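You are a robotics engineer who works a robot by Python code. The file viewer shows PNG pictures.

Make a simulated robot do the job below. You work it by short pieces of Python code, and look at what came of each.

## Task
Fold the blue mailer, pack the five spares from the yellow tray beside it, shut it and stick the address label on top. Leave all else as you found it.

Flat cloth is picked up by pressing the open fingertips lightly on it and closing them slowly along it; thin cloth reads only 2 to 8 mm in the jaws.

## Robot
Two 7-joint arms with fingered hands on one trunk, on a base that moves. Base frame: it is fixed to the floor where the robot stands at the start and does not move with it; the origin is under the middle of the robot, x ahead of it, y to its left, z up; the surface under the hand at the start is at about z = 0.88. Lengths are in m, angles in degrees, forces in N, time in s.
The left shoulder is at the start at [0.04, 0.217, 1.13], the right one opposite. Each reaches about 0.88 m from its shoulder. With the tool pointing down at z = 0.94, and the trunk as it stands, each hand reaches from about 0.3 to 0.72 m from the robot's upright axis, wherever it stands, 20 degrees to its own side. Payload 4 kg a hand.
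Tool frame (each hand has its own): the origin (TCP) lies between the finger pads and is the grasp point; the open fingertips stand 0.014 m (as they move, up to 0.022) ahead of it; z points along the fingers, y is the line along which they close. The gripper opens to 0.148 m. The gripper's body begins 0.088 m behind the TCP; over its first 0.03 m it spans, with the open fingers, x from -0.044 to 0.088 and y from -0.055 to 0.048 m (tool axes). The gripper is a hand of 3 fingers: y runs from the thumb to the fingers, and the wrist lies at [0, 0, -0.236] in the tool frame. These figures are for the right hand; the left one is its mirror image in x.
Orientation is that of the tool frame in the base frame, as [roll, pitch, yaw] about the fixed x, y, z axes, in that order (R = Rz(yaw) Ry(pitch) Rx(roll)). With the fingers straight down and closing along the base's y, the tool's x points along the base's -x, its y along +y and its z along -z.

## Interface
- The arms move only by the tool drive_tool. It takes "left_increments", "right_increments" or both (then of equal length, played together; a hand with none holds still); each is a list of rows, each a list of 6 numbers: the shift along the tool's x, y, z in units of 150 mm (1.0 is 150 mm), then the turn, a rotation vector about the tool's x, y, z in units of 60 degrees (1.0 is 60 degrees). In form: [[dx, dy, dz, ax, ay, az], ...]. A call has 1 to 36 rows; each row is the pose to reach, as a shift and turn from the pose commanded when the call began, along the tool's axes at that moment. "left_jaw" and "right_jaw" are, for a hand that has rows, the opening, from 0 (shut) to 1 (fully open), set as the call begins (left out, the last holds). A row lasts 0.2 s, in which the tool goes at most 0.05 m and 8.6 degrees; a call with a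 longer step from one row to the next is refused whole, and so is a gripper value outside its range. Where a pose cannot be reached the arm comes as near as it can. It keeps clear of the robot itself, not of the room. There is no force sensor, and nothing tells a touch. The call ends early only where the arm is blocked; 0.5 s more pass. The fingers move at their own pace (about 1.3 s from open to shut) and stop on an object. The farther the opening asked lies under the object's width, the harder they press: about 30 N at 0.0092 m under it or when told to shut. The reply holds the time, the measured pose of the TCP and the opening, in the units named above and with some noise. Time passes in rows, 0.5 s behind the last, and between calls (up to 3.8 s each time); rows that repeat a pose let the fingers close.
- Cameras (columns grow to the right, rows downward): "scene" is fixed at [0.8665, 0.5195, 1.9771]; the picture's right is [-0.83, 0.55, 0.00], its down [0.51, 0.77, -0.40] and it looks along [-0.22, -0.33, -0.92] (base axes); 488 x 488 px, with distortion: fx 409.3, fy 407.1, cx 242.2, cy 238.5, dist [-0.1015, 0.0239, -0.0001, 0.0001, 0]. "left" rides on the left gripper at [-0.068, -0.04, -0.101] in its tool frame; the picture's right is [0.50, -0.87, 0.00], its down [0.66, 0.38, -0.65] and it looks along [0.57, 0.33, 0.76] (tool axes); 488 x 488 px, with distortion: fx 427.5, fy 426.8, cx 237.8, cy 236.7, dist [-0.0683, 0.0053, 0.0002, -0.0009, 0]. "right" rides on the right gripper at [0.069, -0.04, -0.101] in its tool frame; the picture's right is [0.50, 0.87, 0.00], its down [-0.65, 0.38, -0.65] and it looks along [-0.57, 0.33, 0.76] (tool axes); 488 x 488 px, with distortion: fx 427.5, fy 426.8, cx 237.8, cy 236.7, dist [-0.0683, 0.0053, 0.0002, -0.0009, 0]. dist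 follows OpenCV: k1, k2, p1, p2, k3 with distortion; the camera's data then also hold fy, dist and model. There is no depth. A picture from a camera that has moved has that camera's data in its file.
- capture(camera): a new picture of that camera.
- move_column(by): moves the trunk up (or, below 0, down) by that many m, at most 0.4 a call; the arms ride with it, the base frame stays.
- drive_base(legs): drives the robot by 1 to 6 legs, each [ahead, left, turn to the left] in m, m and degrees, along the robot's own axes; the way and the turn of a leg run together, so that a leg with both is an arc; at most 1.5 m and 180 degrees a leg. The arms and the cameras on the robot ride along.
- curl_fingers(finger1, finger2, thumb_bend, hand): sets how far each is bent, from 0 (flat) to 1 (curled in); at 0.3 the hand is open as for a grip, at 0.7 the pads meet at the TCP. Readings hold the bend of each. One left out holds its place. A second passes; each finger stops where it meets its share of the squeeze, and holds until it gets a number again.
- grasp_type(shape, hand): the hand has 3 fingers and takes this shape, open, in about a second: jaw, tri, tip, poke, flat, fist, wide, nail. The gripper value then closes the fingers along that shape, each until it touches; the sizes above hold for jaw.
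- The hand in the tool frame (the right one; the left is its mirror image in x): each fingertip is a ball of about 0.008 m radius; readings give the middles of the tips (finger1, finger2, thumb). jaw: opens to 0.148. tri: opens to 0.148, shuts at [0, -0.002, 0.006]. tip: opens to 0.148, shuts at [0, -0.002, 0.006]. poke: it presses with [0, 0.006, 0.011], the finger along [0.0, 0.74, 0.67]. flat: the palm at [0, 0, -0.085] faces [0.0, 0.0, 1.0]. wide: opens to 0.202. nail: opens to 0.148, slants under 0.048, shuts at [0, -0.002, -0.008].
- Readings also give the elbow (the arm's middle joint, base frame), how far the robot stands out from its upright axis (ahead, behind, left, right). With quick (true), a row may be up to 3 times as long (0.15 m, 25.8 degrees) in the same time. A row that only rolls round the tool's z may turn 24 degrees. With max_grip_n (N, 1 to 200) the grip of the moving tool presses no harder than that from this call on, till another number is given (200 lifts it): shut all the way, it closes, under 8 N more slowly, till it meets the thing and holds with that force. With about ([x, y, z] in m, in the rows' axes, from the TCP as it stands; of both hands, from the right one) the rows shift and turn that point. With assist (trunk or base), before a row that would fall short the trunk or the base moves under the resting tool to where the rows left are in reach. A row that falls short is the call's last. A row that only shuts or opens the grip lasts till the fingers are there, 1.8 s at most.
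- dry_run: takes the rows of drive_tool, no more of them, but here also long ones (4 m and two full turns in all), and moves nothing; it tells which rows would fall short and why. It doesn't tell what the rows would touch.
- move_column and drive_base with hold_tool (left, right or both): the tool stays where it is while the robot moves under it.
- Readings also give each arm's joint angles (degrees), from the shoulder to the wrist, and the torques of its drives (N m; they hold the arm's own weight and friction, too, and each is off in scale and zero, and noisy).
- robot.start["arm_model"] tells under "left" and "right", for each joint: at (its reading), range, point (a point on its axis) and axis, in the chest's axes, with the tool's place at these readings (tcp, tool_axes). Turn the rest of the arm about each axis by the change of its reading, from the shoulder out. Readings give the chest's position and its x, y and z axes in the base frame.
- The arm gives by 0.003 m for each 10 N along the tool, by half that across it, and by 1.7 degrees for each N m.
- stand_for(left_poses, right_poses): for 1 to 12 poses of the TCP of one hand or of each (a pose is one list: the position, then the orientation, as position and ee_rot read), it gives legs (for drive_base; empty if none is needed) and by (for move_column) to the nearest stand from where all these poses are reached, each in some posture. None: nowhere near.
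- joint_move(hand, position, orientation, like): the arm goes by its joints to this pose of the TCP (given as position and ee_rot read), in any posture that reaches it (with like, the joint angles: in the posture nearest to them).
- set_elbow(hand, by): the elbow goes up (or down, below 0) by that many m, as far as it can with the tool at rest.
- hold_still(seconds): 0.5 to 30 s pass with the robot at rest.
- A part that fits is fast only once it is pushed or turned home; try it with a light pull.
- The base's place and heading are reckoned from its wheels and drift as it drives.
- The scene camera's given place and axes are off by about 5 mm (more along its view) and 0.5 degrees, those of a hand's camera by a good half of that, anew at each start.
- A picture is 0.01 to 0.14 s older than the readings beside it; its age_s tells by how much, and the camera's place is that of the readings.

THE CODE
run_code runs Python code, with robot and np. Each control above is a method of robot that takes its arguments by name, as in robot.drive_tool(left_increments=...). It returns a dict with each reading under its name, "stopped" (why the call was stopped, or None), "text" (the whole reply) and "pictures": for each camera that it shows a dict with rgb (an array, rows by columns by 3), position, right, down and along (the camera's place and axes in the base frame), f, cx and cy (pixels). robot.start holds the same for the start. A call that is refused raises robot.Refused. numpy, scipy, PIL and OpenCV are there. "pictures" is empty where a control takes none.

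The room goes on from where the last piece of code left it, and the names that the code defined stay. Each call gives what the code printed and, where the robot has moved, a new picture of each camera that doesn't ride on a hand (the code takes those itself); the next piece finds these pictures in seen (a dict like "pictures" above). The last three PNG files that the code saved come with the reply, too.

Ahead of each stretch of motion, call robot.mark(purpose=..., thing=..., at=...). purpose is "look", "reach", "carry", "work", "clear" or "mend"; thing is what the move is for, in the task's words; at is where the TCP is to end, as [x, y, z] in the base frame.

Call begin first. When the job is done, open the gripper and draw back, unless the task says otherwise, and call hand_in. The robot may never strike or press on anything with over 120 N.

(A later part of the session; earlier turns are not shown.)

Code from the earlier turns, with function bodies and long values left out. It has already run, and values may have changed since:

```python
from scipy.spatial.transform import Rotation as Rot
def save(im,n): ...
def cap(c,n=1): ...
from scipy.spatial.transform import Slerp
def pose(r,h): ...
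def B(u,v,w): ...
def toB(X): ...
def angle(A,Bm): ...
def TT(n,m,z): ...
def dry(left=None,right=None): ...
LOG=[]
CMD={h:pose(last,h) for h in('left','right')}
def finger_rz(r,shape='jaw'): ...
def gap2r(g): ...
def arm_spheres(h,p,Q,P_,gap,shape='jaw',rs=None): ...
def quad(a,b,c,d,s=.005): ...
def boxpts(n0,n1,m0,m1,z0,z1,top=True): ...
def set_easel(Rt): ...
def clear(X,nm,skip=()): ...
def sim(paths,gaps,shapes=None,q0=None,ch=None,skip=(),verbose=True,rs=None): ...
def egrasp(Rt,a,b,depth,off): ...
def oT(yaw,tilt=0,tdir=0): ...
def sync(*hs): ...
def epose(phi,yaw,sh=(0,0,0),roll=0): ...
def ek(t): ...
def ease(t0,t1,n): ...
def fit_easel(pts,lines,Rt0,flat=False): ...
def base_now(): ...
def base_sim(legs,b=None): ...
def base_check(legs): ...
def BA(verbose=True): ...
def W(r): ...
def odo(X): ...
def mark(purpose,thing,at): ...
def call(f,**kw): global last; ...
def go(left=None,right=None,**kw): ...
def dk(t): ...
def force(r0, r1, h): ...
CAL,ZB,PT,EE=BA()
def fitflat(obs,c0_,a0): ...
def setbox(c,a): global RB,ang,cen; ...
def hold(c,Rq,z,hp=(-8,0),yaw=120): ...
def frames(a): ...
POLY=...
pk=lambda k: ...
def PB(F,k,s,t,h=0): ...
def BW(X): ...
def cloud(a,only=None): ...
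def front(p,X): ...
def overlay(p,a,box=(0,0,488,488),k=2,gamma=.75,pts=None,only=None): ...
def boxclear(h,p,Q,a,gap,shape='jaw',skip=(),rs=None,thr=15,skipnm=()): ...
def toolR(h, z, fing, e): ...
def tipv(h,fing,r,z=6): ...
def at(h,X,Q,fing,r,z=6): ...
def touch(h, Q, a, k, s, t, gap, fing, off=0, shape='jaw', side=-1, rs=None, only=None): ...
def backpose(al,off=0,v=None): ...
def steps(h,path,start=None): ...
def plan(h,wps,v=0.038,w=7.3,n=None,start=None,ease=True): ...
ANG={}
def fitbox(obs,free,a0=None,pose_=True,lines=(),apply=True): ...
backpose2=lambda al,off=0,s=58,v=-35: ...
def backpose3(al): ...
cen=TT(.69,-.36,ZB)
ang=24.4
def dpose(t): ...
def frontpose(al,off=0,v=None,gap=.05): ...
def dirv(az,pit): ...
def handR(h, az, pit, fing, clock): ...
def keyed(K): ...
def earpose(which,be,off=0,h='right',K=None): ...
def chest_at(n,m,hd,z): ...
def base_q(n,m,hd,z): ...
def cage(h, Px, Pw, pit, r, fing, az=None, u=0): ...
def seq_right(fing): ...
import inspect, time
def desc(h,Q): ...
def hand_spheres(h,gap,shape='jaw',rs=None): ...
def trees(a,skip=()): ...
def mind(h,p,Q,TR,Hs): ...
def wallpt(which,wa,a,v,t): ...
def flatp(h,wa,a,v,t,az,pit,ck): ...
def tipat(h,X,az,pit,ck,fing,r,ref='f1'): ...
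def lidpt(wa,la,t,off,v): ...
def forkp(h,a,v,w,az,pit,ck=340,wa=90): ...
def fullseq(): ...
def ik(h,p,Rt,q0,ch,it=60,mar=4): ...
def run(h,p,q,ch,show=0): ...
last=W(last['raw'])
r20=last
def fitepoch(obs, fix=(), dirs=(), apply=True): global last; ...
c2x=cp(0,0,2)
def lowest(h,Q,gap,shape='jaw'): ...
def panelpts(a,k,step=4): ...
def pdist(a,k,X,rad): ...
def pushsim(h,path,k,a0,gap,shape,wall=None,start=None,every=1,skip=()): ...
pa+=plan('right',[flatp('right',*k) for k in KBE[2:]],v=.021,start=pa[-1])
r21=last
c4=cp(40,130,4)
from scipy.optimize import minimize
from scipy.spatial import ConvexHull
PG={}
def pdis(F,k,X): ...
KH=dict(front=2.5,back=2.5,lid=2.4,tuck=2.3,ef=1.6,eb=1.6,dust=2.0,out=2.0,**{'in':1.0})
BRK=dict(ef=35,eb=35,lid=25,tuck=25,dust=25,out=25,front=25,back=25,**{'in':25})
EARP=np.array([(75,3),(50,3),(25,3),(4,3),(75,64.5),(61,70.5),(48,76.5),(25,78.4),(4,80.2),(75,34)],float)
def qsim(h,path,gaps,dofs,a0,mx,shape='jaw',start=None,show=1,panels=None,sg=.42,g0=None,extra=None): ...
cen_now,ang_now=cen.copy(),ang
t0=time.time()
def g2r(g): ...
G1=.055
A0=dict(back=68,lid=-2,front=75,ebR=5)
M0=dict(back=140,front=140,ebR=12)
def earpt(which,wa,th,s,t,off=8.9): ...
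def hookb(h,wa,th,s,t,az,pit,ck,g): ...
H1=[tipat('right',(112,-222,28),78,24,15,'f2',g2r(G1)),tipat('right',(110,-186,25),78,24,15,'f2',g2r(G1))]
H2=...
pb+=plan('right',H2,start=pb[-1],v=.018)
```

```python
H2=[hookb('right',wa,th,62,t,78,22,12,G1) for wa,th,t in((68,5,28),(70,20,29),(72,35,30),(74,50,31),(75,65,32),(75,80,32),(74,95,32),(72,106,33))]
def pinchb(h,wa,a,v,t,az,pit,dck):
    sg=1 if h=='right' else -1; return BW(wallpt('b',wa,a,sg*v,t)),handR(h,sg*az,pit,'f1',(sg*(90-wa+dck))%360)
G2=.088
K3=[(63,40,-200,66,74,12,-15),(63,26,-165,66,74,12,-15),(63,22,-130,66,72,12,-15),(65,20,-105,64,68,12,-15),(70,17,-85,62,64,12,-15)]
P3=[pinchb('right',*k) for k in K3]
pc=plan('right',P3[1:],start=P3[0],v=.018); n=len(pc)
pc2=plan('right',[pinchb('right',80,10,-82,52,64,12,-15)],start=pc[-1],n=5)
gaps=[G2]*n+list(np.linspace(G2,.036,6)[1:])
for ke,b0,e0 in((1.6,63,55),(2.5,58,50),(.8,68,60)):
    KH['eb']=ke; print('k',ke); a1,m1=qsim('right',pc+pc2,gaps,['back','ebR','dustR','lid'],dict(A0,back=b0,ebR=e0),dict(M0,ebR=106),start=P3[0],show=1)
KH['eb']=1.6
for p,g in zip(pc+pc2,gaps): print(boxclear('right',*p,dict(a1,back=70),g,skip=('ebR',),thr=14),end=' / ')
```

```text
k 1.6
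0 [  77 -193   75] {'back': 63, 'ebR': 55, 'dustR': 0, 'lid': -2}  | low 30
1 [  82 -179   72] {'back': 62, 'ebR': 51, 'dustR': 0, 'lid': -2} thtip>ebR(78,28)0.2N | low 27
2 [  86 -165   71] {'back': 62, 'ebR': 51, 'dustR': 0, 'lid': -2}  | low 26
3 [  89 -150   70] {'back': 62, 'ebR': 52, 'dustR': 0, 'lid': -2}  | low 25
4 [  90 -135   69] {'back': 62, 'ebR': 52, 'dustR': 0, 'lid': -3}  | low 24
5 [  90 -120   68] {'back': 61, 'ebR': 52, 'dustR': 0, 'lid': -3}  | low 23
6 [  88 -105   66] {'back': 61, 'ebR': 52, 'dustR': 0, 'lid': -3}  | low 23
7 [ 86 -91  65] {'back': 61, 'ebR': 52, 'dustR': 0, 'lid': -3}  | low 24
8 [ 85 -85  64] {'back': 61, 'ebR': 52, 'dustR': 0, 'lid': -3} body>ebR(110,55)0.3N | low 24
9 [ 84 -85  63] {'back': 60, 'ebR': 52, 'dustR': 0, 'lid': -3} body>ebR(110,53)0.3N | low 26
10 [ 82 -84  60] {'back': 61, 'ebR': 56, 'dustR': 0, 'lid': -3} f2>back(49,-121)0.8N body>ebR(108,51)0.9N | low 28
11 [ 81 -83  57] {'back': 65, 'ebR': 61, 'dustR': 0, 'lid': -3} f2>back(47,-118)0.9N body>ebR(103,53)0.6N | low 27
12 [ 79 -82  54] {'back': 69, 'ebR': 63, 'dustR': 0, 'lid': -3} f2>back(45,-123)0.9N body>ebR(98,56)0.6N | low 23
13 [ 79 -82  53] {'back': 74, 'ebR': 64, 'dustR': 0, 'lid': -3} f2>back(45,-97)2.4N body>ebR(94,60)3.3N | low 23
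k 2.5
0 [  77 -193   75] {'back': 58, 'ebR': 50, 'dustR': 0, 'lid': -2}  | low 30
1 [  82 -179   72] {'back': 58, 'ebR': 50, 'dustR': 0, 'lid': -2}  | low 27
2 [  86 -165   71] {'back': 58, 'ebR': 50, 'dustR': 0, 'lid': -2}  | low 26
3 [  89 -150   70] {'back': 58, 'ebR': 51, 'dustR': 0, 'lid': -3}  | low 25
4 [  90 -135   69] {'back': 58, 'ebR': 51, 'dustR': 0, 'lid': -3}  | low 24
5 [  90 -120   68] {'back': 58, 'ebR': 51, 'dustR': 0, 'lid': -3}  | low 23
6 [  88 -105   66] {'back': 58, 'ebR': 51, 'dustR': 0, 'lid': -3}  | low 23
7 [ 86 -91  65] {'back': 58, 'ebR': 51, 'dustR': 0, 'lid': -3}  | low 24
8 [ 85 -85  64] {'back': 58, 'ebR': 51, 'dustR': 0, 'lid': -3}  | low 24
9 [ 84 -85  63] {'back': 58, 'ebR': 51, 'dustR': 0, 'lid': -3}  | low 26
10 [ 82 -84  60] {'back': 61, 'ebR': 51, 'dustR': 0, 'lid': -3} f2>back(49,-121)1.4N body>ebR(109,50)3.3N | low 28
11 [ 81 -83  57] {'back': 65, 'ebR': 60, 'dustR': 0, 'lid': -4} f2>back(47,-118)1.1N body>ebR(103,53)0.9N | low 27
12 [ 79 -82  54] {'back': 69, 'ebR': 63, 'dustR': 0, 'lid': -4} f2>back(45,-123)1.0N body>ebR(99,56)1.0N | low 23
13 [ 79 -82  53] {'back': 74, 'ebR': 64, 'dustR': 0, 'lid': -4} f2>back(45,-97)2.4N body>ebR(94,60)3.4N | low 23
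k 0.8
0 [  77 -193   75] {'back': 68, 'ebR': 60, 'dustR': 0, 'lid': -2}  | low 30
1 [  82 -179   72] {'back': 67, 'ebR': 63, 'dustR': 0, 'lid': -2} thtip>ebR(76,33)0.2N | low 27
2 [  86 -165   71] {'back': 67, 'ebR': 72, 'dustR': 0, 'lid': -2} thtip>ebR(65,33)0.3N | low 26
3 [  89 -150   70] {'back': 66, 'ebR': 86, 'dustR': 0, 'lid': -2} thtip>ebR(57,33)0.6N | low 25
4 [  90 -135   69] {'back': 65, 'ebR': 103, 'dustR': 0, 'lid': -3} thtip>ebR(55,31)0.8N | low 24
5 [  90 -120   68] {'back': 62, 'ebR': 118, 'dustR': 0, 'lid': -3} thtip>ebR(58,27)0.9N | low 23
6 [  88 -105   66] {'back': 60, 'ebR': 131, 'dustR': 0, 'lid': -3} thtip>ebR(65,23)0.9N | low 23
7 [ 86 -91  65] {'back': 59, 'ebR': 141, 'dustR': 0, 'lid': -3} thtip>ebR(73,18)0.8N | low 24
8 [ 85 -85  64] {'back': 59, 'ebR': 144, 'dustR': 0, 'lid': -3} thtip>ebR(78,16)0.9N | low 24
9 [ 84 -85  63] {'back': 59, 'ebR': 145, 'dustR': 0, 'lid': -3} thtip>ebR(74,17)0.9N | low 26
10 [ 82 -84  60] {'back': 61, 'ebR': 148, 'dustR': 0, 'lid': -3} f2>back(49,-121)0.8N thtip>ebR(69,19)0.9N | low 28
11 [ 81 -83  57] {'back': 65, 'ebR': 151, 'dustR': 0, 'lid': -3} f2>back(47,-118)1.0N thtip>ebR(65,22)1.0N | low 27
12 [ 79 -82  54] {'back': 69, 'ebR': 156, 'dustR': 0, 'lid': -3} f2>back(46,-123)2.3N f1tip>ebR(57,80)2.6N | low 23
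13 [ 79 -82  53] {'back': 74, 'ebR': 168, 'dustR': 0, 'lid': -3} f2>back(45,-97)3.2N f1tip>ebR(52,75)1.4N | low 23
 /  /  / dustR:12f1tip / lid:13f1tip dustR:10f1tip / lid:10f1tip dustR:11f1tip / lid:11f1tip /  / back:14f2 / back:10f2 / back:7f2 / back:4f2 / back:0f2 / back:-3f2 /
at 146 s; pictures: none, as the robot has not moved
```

```python
G2=.074
K3=[(63,20,-215,64,78,12,-15),(63,11,-188,63,78,12,-15),(63,16,-165,63,78,12,-15),(63,21,-135,63,76,12,-15),(65,17,-108,63,72,12,-15),(70,14,-86,62,66,12,-15)]
P3=[pinchb('right',*k) for k in K3]
pc=plan('right',P3[1:],start=P3[0],v=.018); n=len(pc)
pc2=plan('right',[pinchb('right',80,10,-82,54,66,12,-15)],start=pc[-1],n=4)
gaps=[G2]*n+list(np.linspace(G2,.046,5)[1:])
for ke,b0,e0 in((1.6,63,55),(2.5,56,48),(.8,70,62)):
    KH['eb']=ke; print('k',ke); a1,m1=qsim('right',pc+pc2,gaps,['back','ebR','dustR','lid'],dict(A0,back=b0,ebR=e0),dict(M0,ebR=2*e0),start=P3[0],show=1)
KH['eb']=1.6
for p,g in zip(pc+pc2,gaps): print(boxclear('right',*p,dict(a1,back=72),g,skip=('ebR',),thr=14),end=' / ')
```

```text
k 1.6
0 [  94 -208   64] {'back': 63, 'ebR': 55, 'dustR': 0, 'lid': -2}  | low 23
1 [  98 -194   61] {'back': 63, 'ebR': 55, 'dustR': 0, 'lid': -2}  | low 20
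2 [  98 -180   62] {'back': 63, 'ebR': 55, 'dustR': 0, 'lid': -2}  | low 21
3 [  94 -165   63] {'back': 62, 'ebR': 65, 'dustR': 0, 'lid': -2} thtip>ebR(57,30)0.5N | low 22
4 [  91 -150   65] {'back': 62, 'ebR': 81, 'dustR': 0, 'lid': -3} thtip>ebR(52,30)1.0N | low 24
5 [  89 -135   66] {'back': 62, 'ebR': 98, 'dustR': 0, 'lid': -3} thtip>ebR(51,30)1.6N | low 25
6 [  90 -121   65] {'back': 62, 'ebR': 96, 'dustR': 0, 'lid': -3} th>ebR(54,28)28.4N | low 25
7 [  91 -106   64] {'back': 62, 'ebR': 98, 'dustR': 0, 'lid': -3} th>ebR(65,22)26.8N | low 25
8 [ 89 -92  63] {'back': 62, 'ebR': 100, 'dustR': 0, 'lid': -3} th>ebR(74,16)27.0N | low 26
9 [ 88 -86  63] {'back': 62, 'ebR': 62, 'dustR': 0, 'lid': -3}  | low 27
10 [ 86 -85  62] {'back': 62, 'ebR': 62, 'dustR': 0, 'lid': -3}  | low 28
11 [ 83 -84  59] {'back': 62, 'ebR': 61, 'dustR': 0, 'lid': -3} f2>back(50,-119)0.2N | low 29
12 [ 80 -83  56] {'back': 65, 'ebR': 61, 'dustR': 0, 'lid': -3} f2>back(48,-116)0.7N body>ebR(101,54)0.1N | low 25
13 [ 79 -82  55] {'back': 69, 'ebR': 62, 'dustR': 0, 'lid': -3} f2>back(48,-122)0.9N body>ebR(97,57)0.4N | low 23
k 2.5
0 [  94 -208   64] {'back': 56, 'ebR': 48, 'dustR': 0, 'lid': -2}  | low 23
1 [  98 -194   61] {'back': 56, 'ebR': 48, 'dustR': 0, 'lid': -2}  | low 20
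2 [  98 -180   62] {'back': 56, 'ebR': 52, 'dustR': 0, 'lid': -2} thtip>ebR(66,25)0.4N | low 21
3 [  94 -165   63] {'back': 57, 'ebR': 65, 'dustR': 0, 'lid': -3} thtip>ebR(59,25)1.0N | low 22
4 [  91 -150   65] {'back': 57, 'ebR': 81, 'dustR': 0, 'lid': -3} thtip>ebR(55,25)1.8N | low 24
5 [  89 -135   66] {'back': 57, 'ebR': 86, 'dustR': 0, 'lid': -3} thtip>ebR(54,25)26.3N | low 25
6 [  90 -121   65] {'back': 57, 'ebR': 89, 'dustR': 0, 'lid': -3} th>ebR(64,20)31.2N | low 25
7 [  91 -106   64] {'back': 57, 'ebR': 92, 'dustR': 0, 'lid': -3} th>ebR(70,15)27.9N | low 25
8 [ 89 -92  63] {'back': 57, 'ebR': 55, 'dustR': 0, 'lid': -3}  | low 26
9 [ 88 -86  63] {'back': 57, 'ebR': 55, 'dustR': 0, 'lid': -3}  | low 27
10 [ 86 -85  62] {'back': 58, 'ebR': 54, 'dustR': 0, 'lid': -3} f2>back(51,-122)0.4N body>ebR(108,51)0.1N | low 28
11 [ 83 -84  59] {'back': 61, 'ebR': 58, 'dustR': 0, 'lid': -3} f2>back(50,-119)1.0N body>ebR(105,52)1.2N | low 29
12 [ 80 -83  56] {'back': 65, 'ebR': 61, 'dustR': 0, 'lid': -3} f2>back(48,-116)1.0N body>ebR(101,54)1.1N | low 25
13 [ 79 -82  55] {'back': 69, 'ebR': 62, 'dustR': 0, 'lid': -4} f2>back(48,-122)1.0N body>ebR(97,57)0.9N | low 23
k 0.8
0 [  94 -208   64] {'back': 68, 'ebR': 62, 'dustR': 0, 'lid': -2}  | low 23
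1 [  98 -194   61] {'back': 68, 'ebR': 62, 'dustR': 0, 'lid': -2}  | low 20
2 [  98 -180   62] {'back': 67, 'ebR': 62, 'dustR': 0, 'lid': -2}  | low 21
3 [  94 -165   63] {'back': 66, 'ebR': 64, 'dustR': 0, 'lid': -2} thtip>ebR(55,33)0.1N | low 22
4 [  91 -150   65] {'back': 66, 'ebR': 81, 'dustR': 0, 'lid': -2} thtip>ebR(50,33)0.4N | low 24
5 [  89 -135   66] {'back': 65, 'ebR': 98, 'dustR': 0, 'lid': -3} thtip>ebR(49,33)0.7N | low 25
6 [  90 -121   65] {'back': 61, 'ebR': 116, 'dustR': 0, 'lid': -3} thtip>ebR(52,28)0.9N | low 25
7 [  91 -106   64] {'back': 58, 'ebR': 131, 'dustR': 0, 'lid': -3} thtip>ebR(57,24)1.0N | low 25
8 [ 89 -92  63] {'back': 57, 'ebR': 142, 'dustR': 0, 'lid': -3} thtip>ebR(66,21)0.9N | low 26
9 [ 88 -86  63] {'back': 57, 'ebR': 145, 'dustR': 0, 'lid': -3} thtip>ebR(71,20)0.9N | low 27
10 [ 86 -85  62] {'back': 58, 'ebR': 147, 'dustR': 0, 'lid': -3} f2>back(51,-122)0.7N thtip>ebR(68,21)0.9N | low 28
11 [ 83 -84  59] {'back': 61, 'ebR': 149, 'dustR': 0, 'lid': -3} f2>back(50,-119)0.8N thtip>ebR(66,21)1.0N | low 29
12 [ 80 -83  56] {'back': 65, 'ebR': 152, 'dustR': 0, 'lid': -3} f2>back(48,-116)1.1N thtip>ebR(63,22)1.0N | low 25
13 [ 79 -82  55] {'back': 69, 'ebR': 154, 'dustR': 0, 'lid': -3} f2>back(48,-122)1.7N f1tip>ebR(58,80)2.5N | low 23
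 / dustR:10f1tip / dustR:0f1tip / dustR:1f1tip / dustR:4f1tip / lid:9f1tip dustR:5f1tip / lid:5f1tip dustR:5f1tip / lid:5f1tip dustR:10f1 / lid:8f1tip / lid:9f1tip / back:12f2 lid:10f1tip / back:9f2 lid:14f1tip / back:5f2 / back:2f2 /
at 146 s; pictures: none, as the robot has not moved
```

```python
src=inspect.getsource(qsim).replace("s=minimize(En,x0,method='BFGS',options=dict(maxiter=30,gtol=2e-2,eps=1e-3));","s=solve(En,x0);")
def solve(En,x0):
    x=x0.copy(); n=len(x); e=En(x); I=np.eye(n); d=2e-2
    for it in range(25):
        ep=np.array([En(x+d*I[i]) for i in range(n)]); em=np.array([En(x-d*I[i]) for i in range(n)]); g=(ep-em)/2/d; H=np.diag((ep+em-2*e)/d**2)
        for i in range(n):
            for j in range(i): H[i,j]=H[j,i]=(En(x+d*(I[i]+I[j]))-ep[i]-ep[j]+e)/d**2
        w,V=np.linalg.eigh(H); st=-V@((V.T@g)/np.maximum(np.abs(w),.03)); st*=min(1,4/np.abs(st).max()) if np.abs(st).max()>0 else 0
        for f in(1,.4,.12,.03):
            e2=En(x+f*st)
            if e2<e: break
        else: break
        x=x+f*st; de=e-e2; e=e2
        if de<2e-3: break
    class S: pass
    s=S(); s.x=x; return s
exec(src)
K3=[(63,26,-215,66,78,12,-30),(63,19,-188,66,78,12,-30),(63,24,-165,67,78,12,-30),(63,28,-135,68,76,12,-30),(65,25,-108,68,72,12,-30),(70,21,-86,68,66,12,-30)]
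P3=[pinchb('right',*k) for k in K3]
pc=plan('right',P3[1:],start=P3[0],v=.018); n=len(pc)
pc2=plan('right',[pinchb('right',80,16,-82,60,66,12,-30)],start=pc[-1],n=4)
gaps=[G2]*n+list(np.linspace(G2,.046,5)[1:]); t0=time.time()
for ke,b0,e0 in((1.6,63,55),(2.5,56,48)):
    KH['eb']=ke; print('k',ke); a1,m1=qsim('right',pc+pc2,gaps,['back','ebR'],dict(A0,back=b0,ebR=e0),dict(M0,ebR=2*e0),start=P3[0],show=1)
KH['eb']=1.6; print(time.time()-t0)
for p,g in zip(pc+pc2,gaps): print(boxclear('right',*p,dict(a1,back=72),g,skip=('ebR',),thr=14),end=' / ')
```

```text
k 1.6
0 [  89 -208   69] {'back': 63, 'ebR': 55}  | low 34
1 [  92 -193   68] {'back': 63, 'ebR': 55}  | low 33
2 [  92 -179   68] {'back': 63, 'ebR': 55}  | low 33
3 [  88 -165   71] {'back': 62, 'ebR': 61} thtip>ebR(58,27)0.4N | low 36
4 [  87 -150   72] {'back': 62, 'ebR': 77} thtip>ebR(52,27)0.9N | low 37
5 [  85 -135   73] {'back': 62, 'ebR': 94} thtip>ebR(49,28)1.5N | low 38
6 [  86 -120   73] {'back': 58, 'ebR': 112} thtip>ebR(51,23)2.0N | low 37
7 [  85 -106   72] {'back': 57, 'ebR': 127} f2>back(69,-125)0.7N thtip>ebR(55,21)2.0N | low 35
8 [ 84 -92  71] {'back': 61, 'ebR': 141} f2>back(69,-121)0.8N thtip>ebR(61,22)2.0N | low 33
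9 [ 83 -86  71] {'back': 62, 'ebR': 145} f2>back(69,-124)0.9N thtip>ebR(65,23)1.9N | low 31
10 [ 81 -85  69] {'back': 65, 'ebR': 147} f2>back(68,-122)1.1N thtip>ebR(63,25)2.0N | low 30
11 [ 78 -84  66] {'back': 69, 'ebR': 149} f2>back(66,-119)1.3N thtip>ebR(60,26)2.2N | low 26
12 [ 75 -83  63] {'back': 72, 'ebR': 152} f2>back(65,-123)1.5N thtip>ebR(58,26)2.3N | low 21
13 [ 74 -82  62] {'back': 75, 'ebR': 154} f2>back(61,-98)1.8N thtip>ebR(56,29)2.4N | low 20
k 2.5
0 [  89 -208   69] {'back': 56, 'ebR': 48}  | low 34
1 [  92 -193   68] {'back': 56, 'ebR': 48}  | low 33
2 [  92 -179   68] {'back': 56, 'ebR': 50} thtip>ebR(67,21)0.3N | low 33
3 [  88 -165   71] {'back': 56, 'ebR': 62} thtip>ebR(60,22)0.9N | low 36
4 [  87 -150   72] {'back': 57, 'ebR': 77} thtip>ebR(54,22)1.7N | low 37
5 [  85 -135   73] {'back': 57, 'ebR': 94} thtip>ebR(52,22)2.5N | low 38
6 [  86 -120   73] {'back': 57, 'ebR': 92} th>ebR(58,18)29.0N | low 37
7 [  85 -106   72] {'back': 57, 'ebR': 94} f2>back(69,-125)0.3N th>ebR(63,13)27.0N | low 35
8 [ 84 -92  71] {'back': 61, 'ebR': 96} f2>back(69,-121)0.3N th>ebR(70,11)27.3N | low 33
9 [ 83 -86  71] {'back': 62, 'ebR': 96} f2>back(69,-124)0.4N th>ebR(74,10)27.4N | low 31
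10 [ 81 -85  69] {'back': 65, 'ebR': 96} f2>back(68,-122)0.4N th>ebR(72,11)27.6N | low 30
11 [ 78 -84  66] {'back': 69, 'ebR': 97} f2>back(66,-119)0.5N th>ebR(69,11)27.7N | low 26
12 [ 75 -83  63] {'back': 73, 'ebR': 97} f2>back(65,-123)0.6N th>ebR(66,11)27.8N | low 21
13 [ 74 -82  62] {'back': 76, 'ebR': 98} f2>back(61,-98)0.7N th>ebR(64,14)27.9N | low 20
2.641281843185425
 /  /  /  /  /  /  /  / back:13f2 / back:11f2 / back:8f2 / back:4f2 lid:13f2 / back:-1f2 lid:12f2 dustR:14f2 / back:-4f2 lid:11f2 dustR:13f2 /
at 146 s; pictures: none, as the robot has not moved
```

```python
Qc=CMD['right'][1]; Qh=handR('right',78,24,'f1',15)
pr_=plan('right',[(B(58,-135,57),Qc),(B(85,-175,48),Qc),(B(108,-205,40),Qh),(B(100,-255,52),Qh)],v=.028); print(len(pr_))
qsim('right',pr_,0,['back','ebR'],dict(ANG,back=125,ebR=12,dustR=15),dict(back=140,ebR=15),'flat')
mark('mend','right back ear of the mailer',pr_[-1][0])
go(right=pr_)
r=call('grasp_type',shape='jaw',hand='right'); print(r['right_fingertips'])
S22=cap('scene',3); L22=cap('left',2); R22=cap('right',2); r22=last
a=dict(ANG,back=68,dustR=0,ebR=5,lid=-2)
save(overlay(S22,a,(40,130,290,380),4),'a.png'); save(overlay(L22,a,k=2),'b.png'); save(overlay(R22,a,k=2),'c.png')
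```

```text
9
0 [  54 -103   58] {'back': 125, 'ebR': 12} ebR>outR 9.2N | low 32
1 [  56 -126   58] {'back': 125, 'ebR': 12} ebR>outR 9.2N | low 31
2 [  64 -146   55] {'back': 125, 'ebR': 12} ebR>outR 9.2N | low 29
3 [  78 -166   50] {'back': 125, 'ebR': 12} ebR>outR 9.2N | low 24
4 [  93 -185   45] {'back': 125, 'ebR': 12} ebR>outR 9.2N | low 19
5 [ 107 -203   40] {'back': 125, 'ebR': 12} ebR>outR 9.2N | low 14
6 [ 109 -222   42] {'back': 125, 'ebR': 12} ebR>outR 9.2N | low 15
7 [ 105 -245   48] {'back': 125, 'ebR': 12} ebR>outR 9.2N | low 22
8 [ 100 -255   52] {'back': 125, 'ebR': 12} ebR>outR 9.2N | low 26
right B [ 101.1 -253.7   53.7] err [1.1 1.3 1.7] ang 0.2 gap 0.0001 q [ 39.  32. -37.  74. 125. -71.  24.] elbT [ 1.31 -0.5   1.04]
[[0.0693, 0.0398, 0.0079], [-0.0682, 0.0399, 0.0072], [0.001, -0.0752, 0.0094]]
at 150 s; pictures: scene, a.png, b.png, c.png
```

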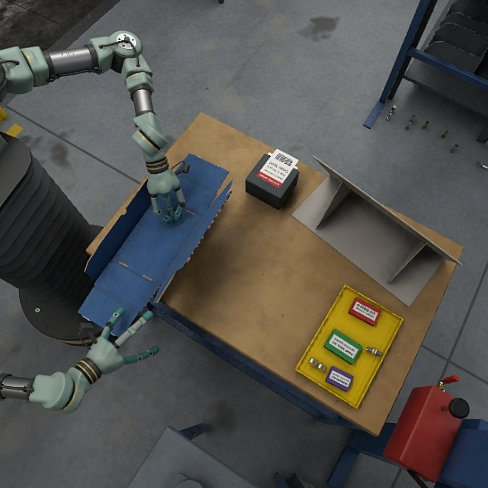

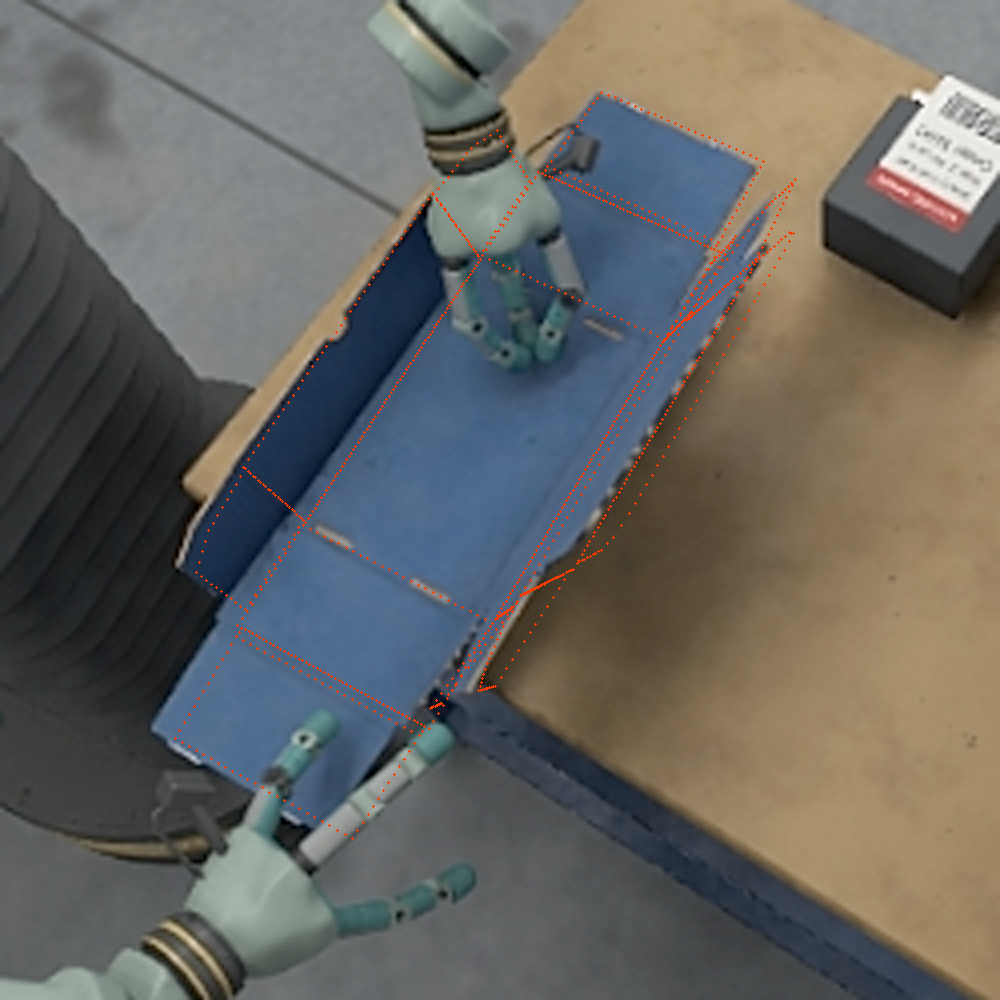

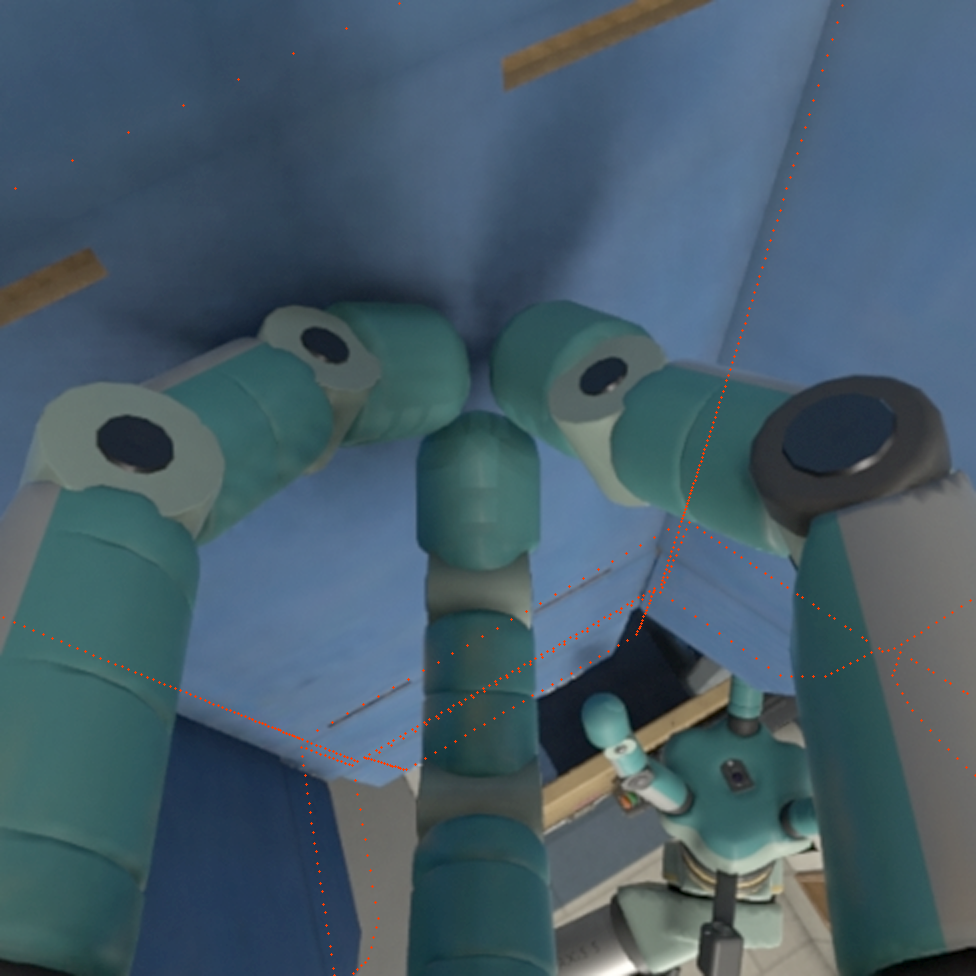

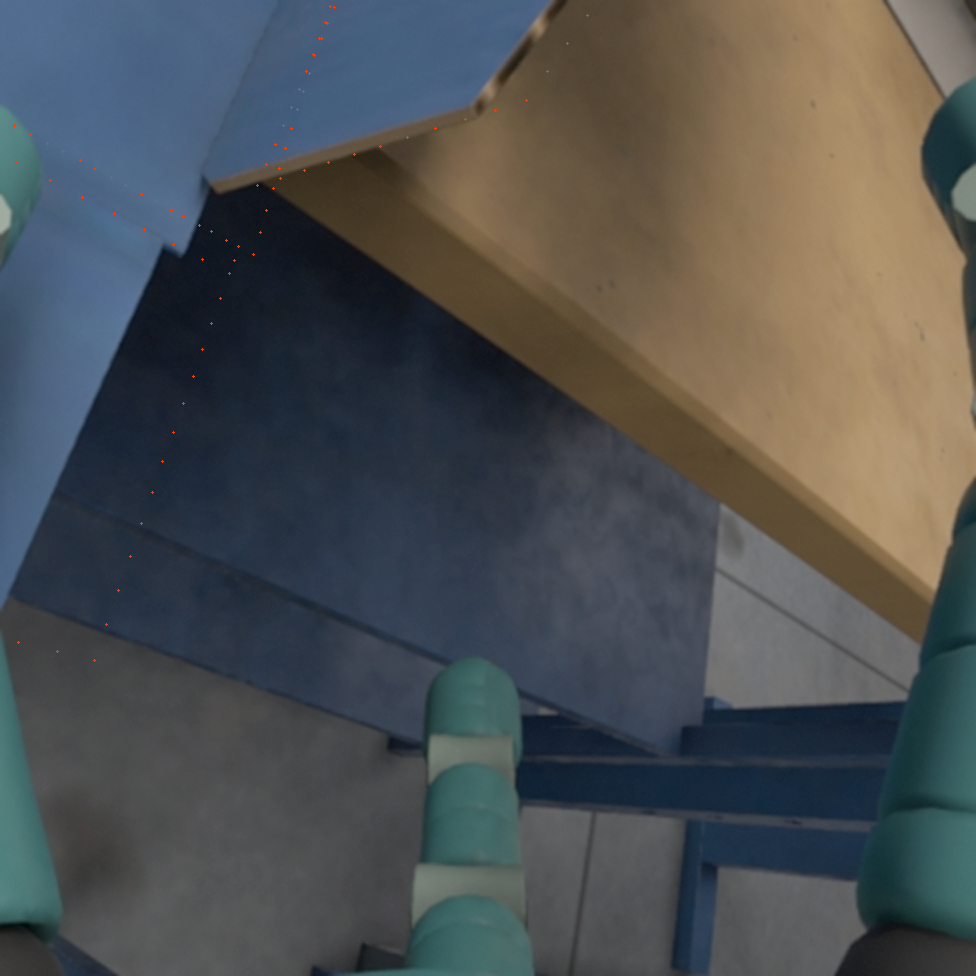

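```python
for r in (r20,r21,LOG[-2],LOG[-1]): print(r['time_s'],toB(pose(r,'left')[0]).round(1),force(r20,r,'left'),r['left_fingertips'],r['chest position'][2])
print(toB(CMD['left'][0]))
obs=[(k,s,t,S22,c4(*uv)) for k,s,t,uv in(('inL',80,73,(757,165)),('inL',80,-73,(598,92)),('inR',80,-73,(152,730)),('outR',84,-79.5,(216,621)),('efR',75,64.5,(179,565)),('dustL',74,122,(773,193)),('dustR',74,122,(470,690)))]
obs+=[('base',26,116.5,L22,c2x(503,75)),('base',-26,116.5,L22,c2x(98,261)),('base',-59,-116.5,L22,c2x(330,726)),('outR',84,79.5,R22,c2x(180,254)),('ebR',75,3,R22,c2x(212,185)),('ebR',75,64.5,R22,c2x(476,108)),('efR',48,76.5,L22,c2x(360,930))]
fitbox(obs,['back','lid','ebR','front','outR'],dict(ANG,back=72,lid=-2,dustR=0,dustL=0,ebR=3))
save(overlay(S22,ANG,(40,130,290,380),4),'a.png'); save(overlay(L22,ANG,k=2),'b.png')
```

```text
140.4 [ 5.3 66.1 40.5] [0. 0. 0.] [[-0.0095, 0.0065, 0.0057], [0.009, 0.005, 0.0054], [0.0005, -0.0111, 0.006]] 1.2677
145.6 [ 6.  72.5 19.2] [ 0.9  6.1 11.1] [[-0.0118, 0.0016, 0.0055], [0.009, 0.005, 0.0054], [0.0005, -0.0111, 0.006]] 1.2685
148.9 [ 4.5 69.  20.8] [-3.4  0.9 12.3] [[-0.0085, 0.0056, 0.0065], [0.009, 0.005, 0.0054], [0.0005, -0.0111, 0.006]] 1.2683
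149.8 [ 3.3 67.9 18.2] [-4.6 -0.3 12.8] [[-0.0087, 0.0048, 0.0043], [0.009, 0.005, 0.0054], [0.0005, -0.0111, 0.006]] 1.2683
[ 4.98156877 70.05390638 13.5       ]
res [ 0.8  1.6  0.6  1.6  0.3  1.1  0.9  0.7  2.   2.5  2.4 -0.5 -1.9  0.4
 -2.3 -3.2 -1.9 -2.  -0.9 -2.7  4.7  4.1 -6.4  4.8 -1.   1.3  5.9 16.5] shift B [-6.1 -7.2] turn -1.57 {'back': np.float64(67.5), 'lid': np.float64(0.8), 'ebR': np.float64(4.7), 'front': np.float64(82.0), 'outR': np.float64(0.8)}
box T [ 0.7471 -0.3479  0.8821] yaw T 93.72
at 150 s; pictures: a.png, b.png
```

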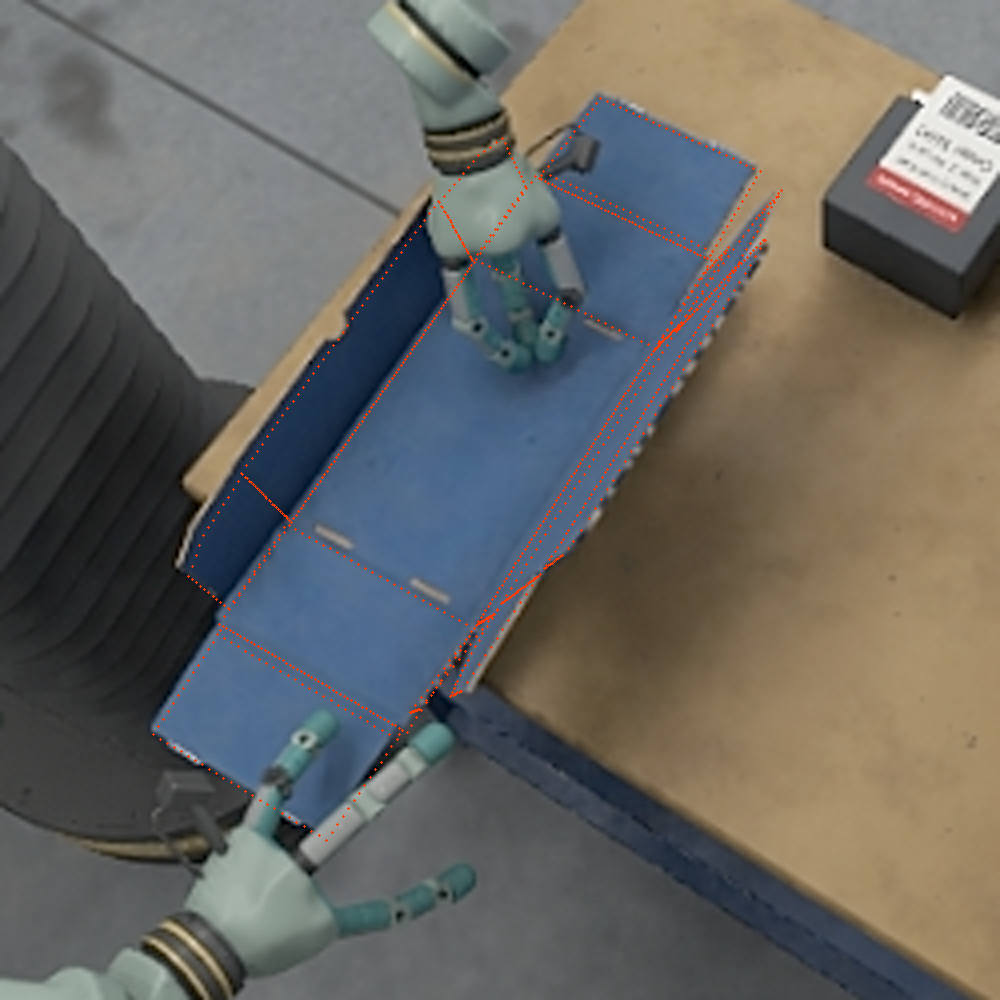

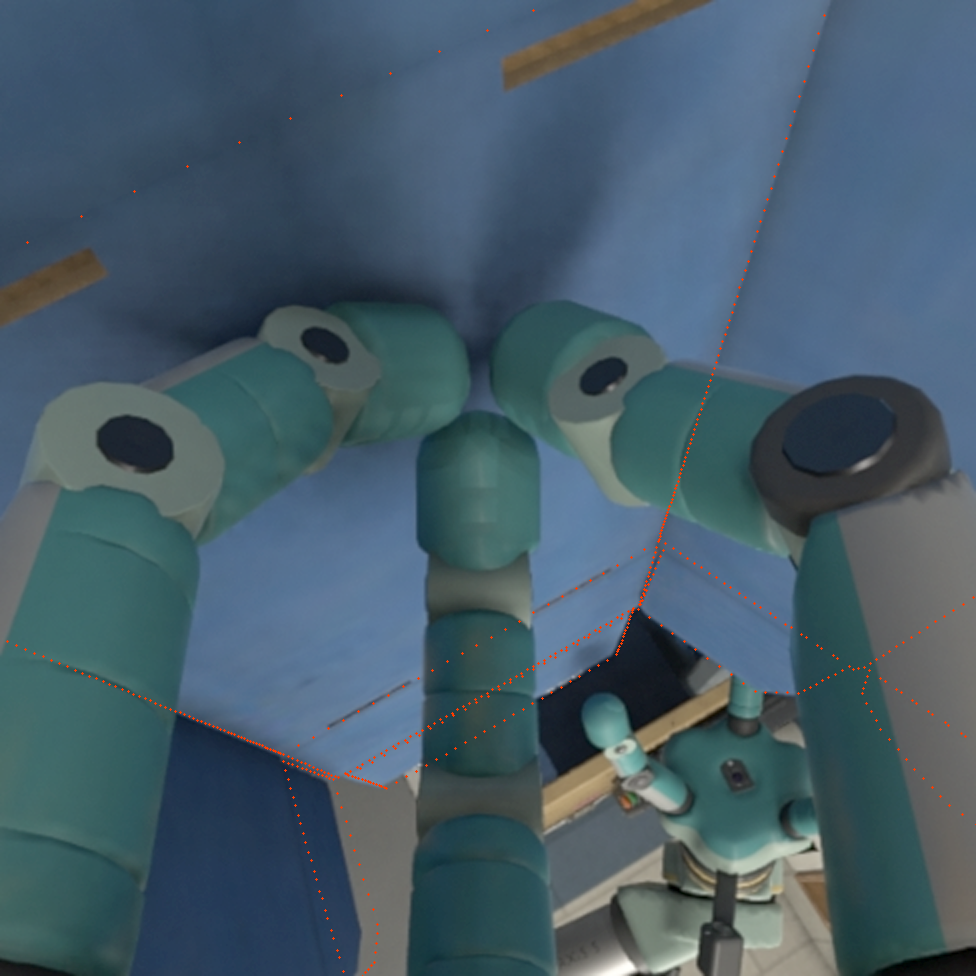

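```python
obs[-1]=('efR',75,64.5,L22,c2x(360,930))
fitbox(obs,['back','lid','ebR','front','outR'])
G1=.055
def hookb(h,wa,th,s,t,az,pit,ck,g): return tipat(h,earpt('b',wa,th,s,t),az,pit,ck,'f2',g2r(g))
H1=[tipat('right',(116,-222,30),78,24,15,'f2',g2r(G1)),tipat('right',(110,-186,27),78,24,15,'f2',g2r(G1))]
H2=[hookb('right',wa,th,62,t,78,22,12,G1) for wa,th,t in((68,5,28),(70,20,29),(72,35,30),(74,50,31),(75,65,32),(75,80,32),(74,95,32),(72,108,33))]
pb=plan('right',H1[:1],n=4); pb+=plan('right',H1[1:]+H2,start=pb[-1],v=.017); print(len(pb))
gaps=[.125,.10,.075,G1]
a1,m1=qsim('right',pb,gaps,['back','ebR'],ANG,dict(back=140,ebR=15),g0=.145)
dry(right=pb)
for p in pb[3:]: print(boxclear('right',*p,dict(ANG,back=72),G1,skip=('ebR',),thr=14),end=' / ')
```

```text
res [ 0.8  1.6  0.7  1.6  0.1  1.   0.9  0.6  0.2  1.5  2.4 -0.5 -2.   0.4
 -2.4 -3.3 -2.1 -2.2 -1.2 -2.5  4.2  3.6 -6.6  5.  -1.3  1.5 -0.1  0.3] shift B [-0.1  0.1] turn -0.05 {'back': np.float64(67.5), 'lid': np.float64(0.7), 'ebR': np.float64(4.5), 'front': np.float64(76.3), 'outR': np.float64(0.9)}
box T [ 0.7471 -0.348   0.8821] yaw T 93.67
17
0 [ 109 -239   53] {'back': 67, 'ebR': 5}  | low -3
1 [ 102 -227   54] {'back': 67, 'ebR': 5}  | low 6
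2 [  95 -216   55] {'back': 66, 'ebR': 5}  | low 15
3 [  92 -212   56] {'back': 66, 'ebR': 5}  | low 21
4 [  94 -201   56] {'back': 66, 'ebR': 5}  | low 21
5 [  93 -185   55] {'back': 65, 'ebR': 5}  | low 20
6 [  86 -176   53] {'back': 65, 'ebR': 5}  | low 18
7 [  72 -174   50] {'back': 65, 'ebR': 5}  | low 16
8 [  59 -173   53] {'back': 65, 'ebR': 15} f2tip>ebR(62,27)0.8N | low 19
9 [  46 -171   59] {'back': 65, 'ebR': 28} f2tip>ebR(63,27)0.9N | low 25
10 [  33 -165   63] {'back': 65, 'ebR': 41} f2tip>ebR(64,26)0.7N | low 29
11 [  21 -157   66] {'back': 65, 'ebR': 53} f2tip>ebR(65,24)0.8N | low 33
12 [  12 -147   69] {'back': 65, 'ebR': 66} f2tip>ebR(66,23)1.0N | low 35
13 [   5 -134   71] {'back': 65, 'ebR': 78} f2tip>ebR(67,21)1.1N | low 37
14 [   2 -120   72] {'back': 65, 'ebR': 90} f2tip>ebR(67,21)1.3N | low 39
15 [   3 -106   74] {'back': 64, 'ebR': 102} f2tip>ebR(66,23)1.4N | low 41
16 [   5 -101   75] {'back': 63, 'ebR': 106} f2tip>ebR(66,23)1.4N | low 42
DRY: ok
 /  / dustR:11f1 / dustR:10f1 /  /  /  /  /  /  /  /  /  /  /
at 150 s; pictures: scene
```

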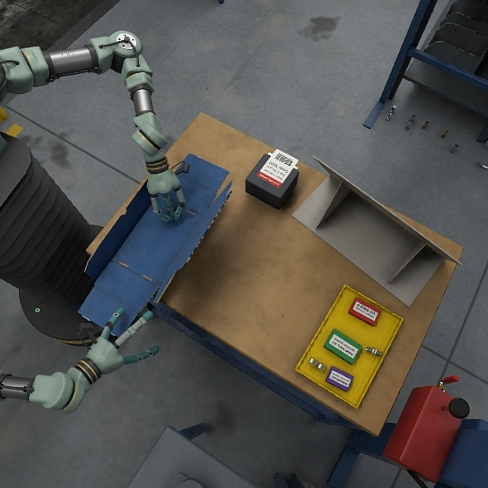

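```python
mark('work','right back ear of the mailer',pb[-1][0])
r=go(right=pb,right_jaw=.37); print(r['right_fingertips'])
S23=cap('scene',3); L23=cap('left',2); R23=cap('right',2); r23=last
a=dict(ANG,back=64,ebR=106)
save(overlay(S23,a,(40,130,290,380),4),'a.png'); save(overlay(L23,a,k=2),'b.png'); save(overlay(R23,a,k=2),'c.png')
```

```text
right B [   4.4 -101.5   76.8] err [-0.6 -0.5  1.4] ang 0.2 gap 0.0529 q [ 30.  27. -45. 106.  88. -54.  52.] elbT [ 1.28 -0.54  0.99]
[[0.0304, 0.0178, 0.006], [-0.0291, 0.0161, 0.0064], [-0.0004, -0.0349, 0.0064]]
at 154 s; pictures: scene, a.png, b.png, c.png
```

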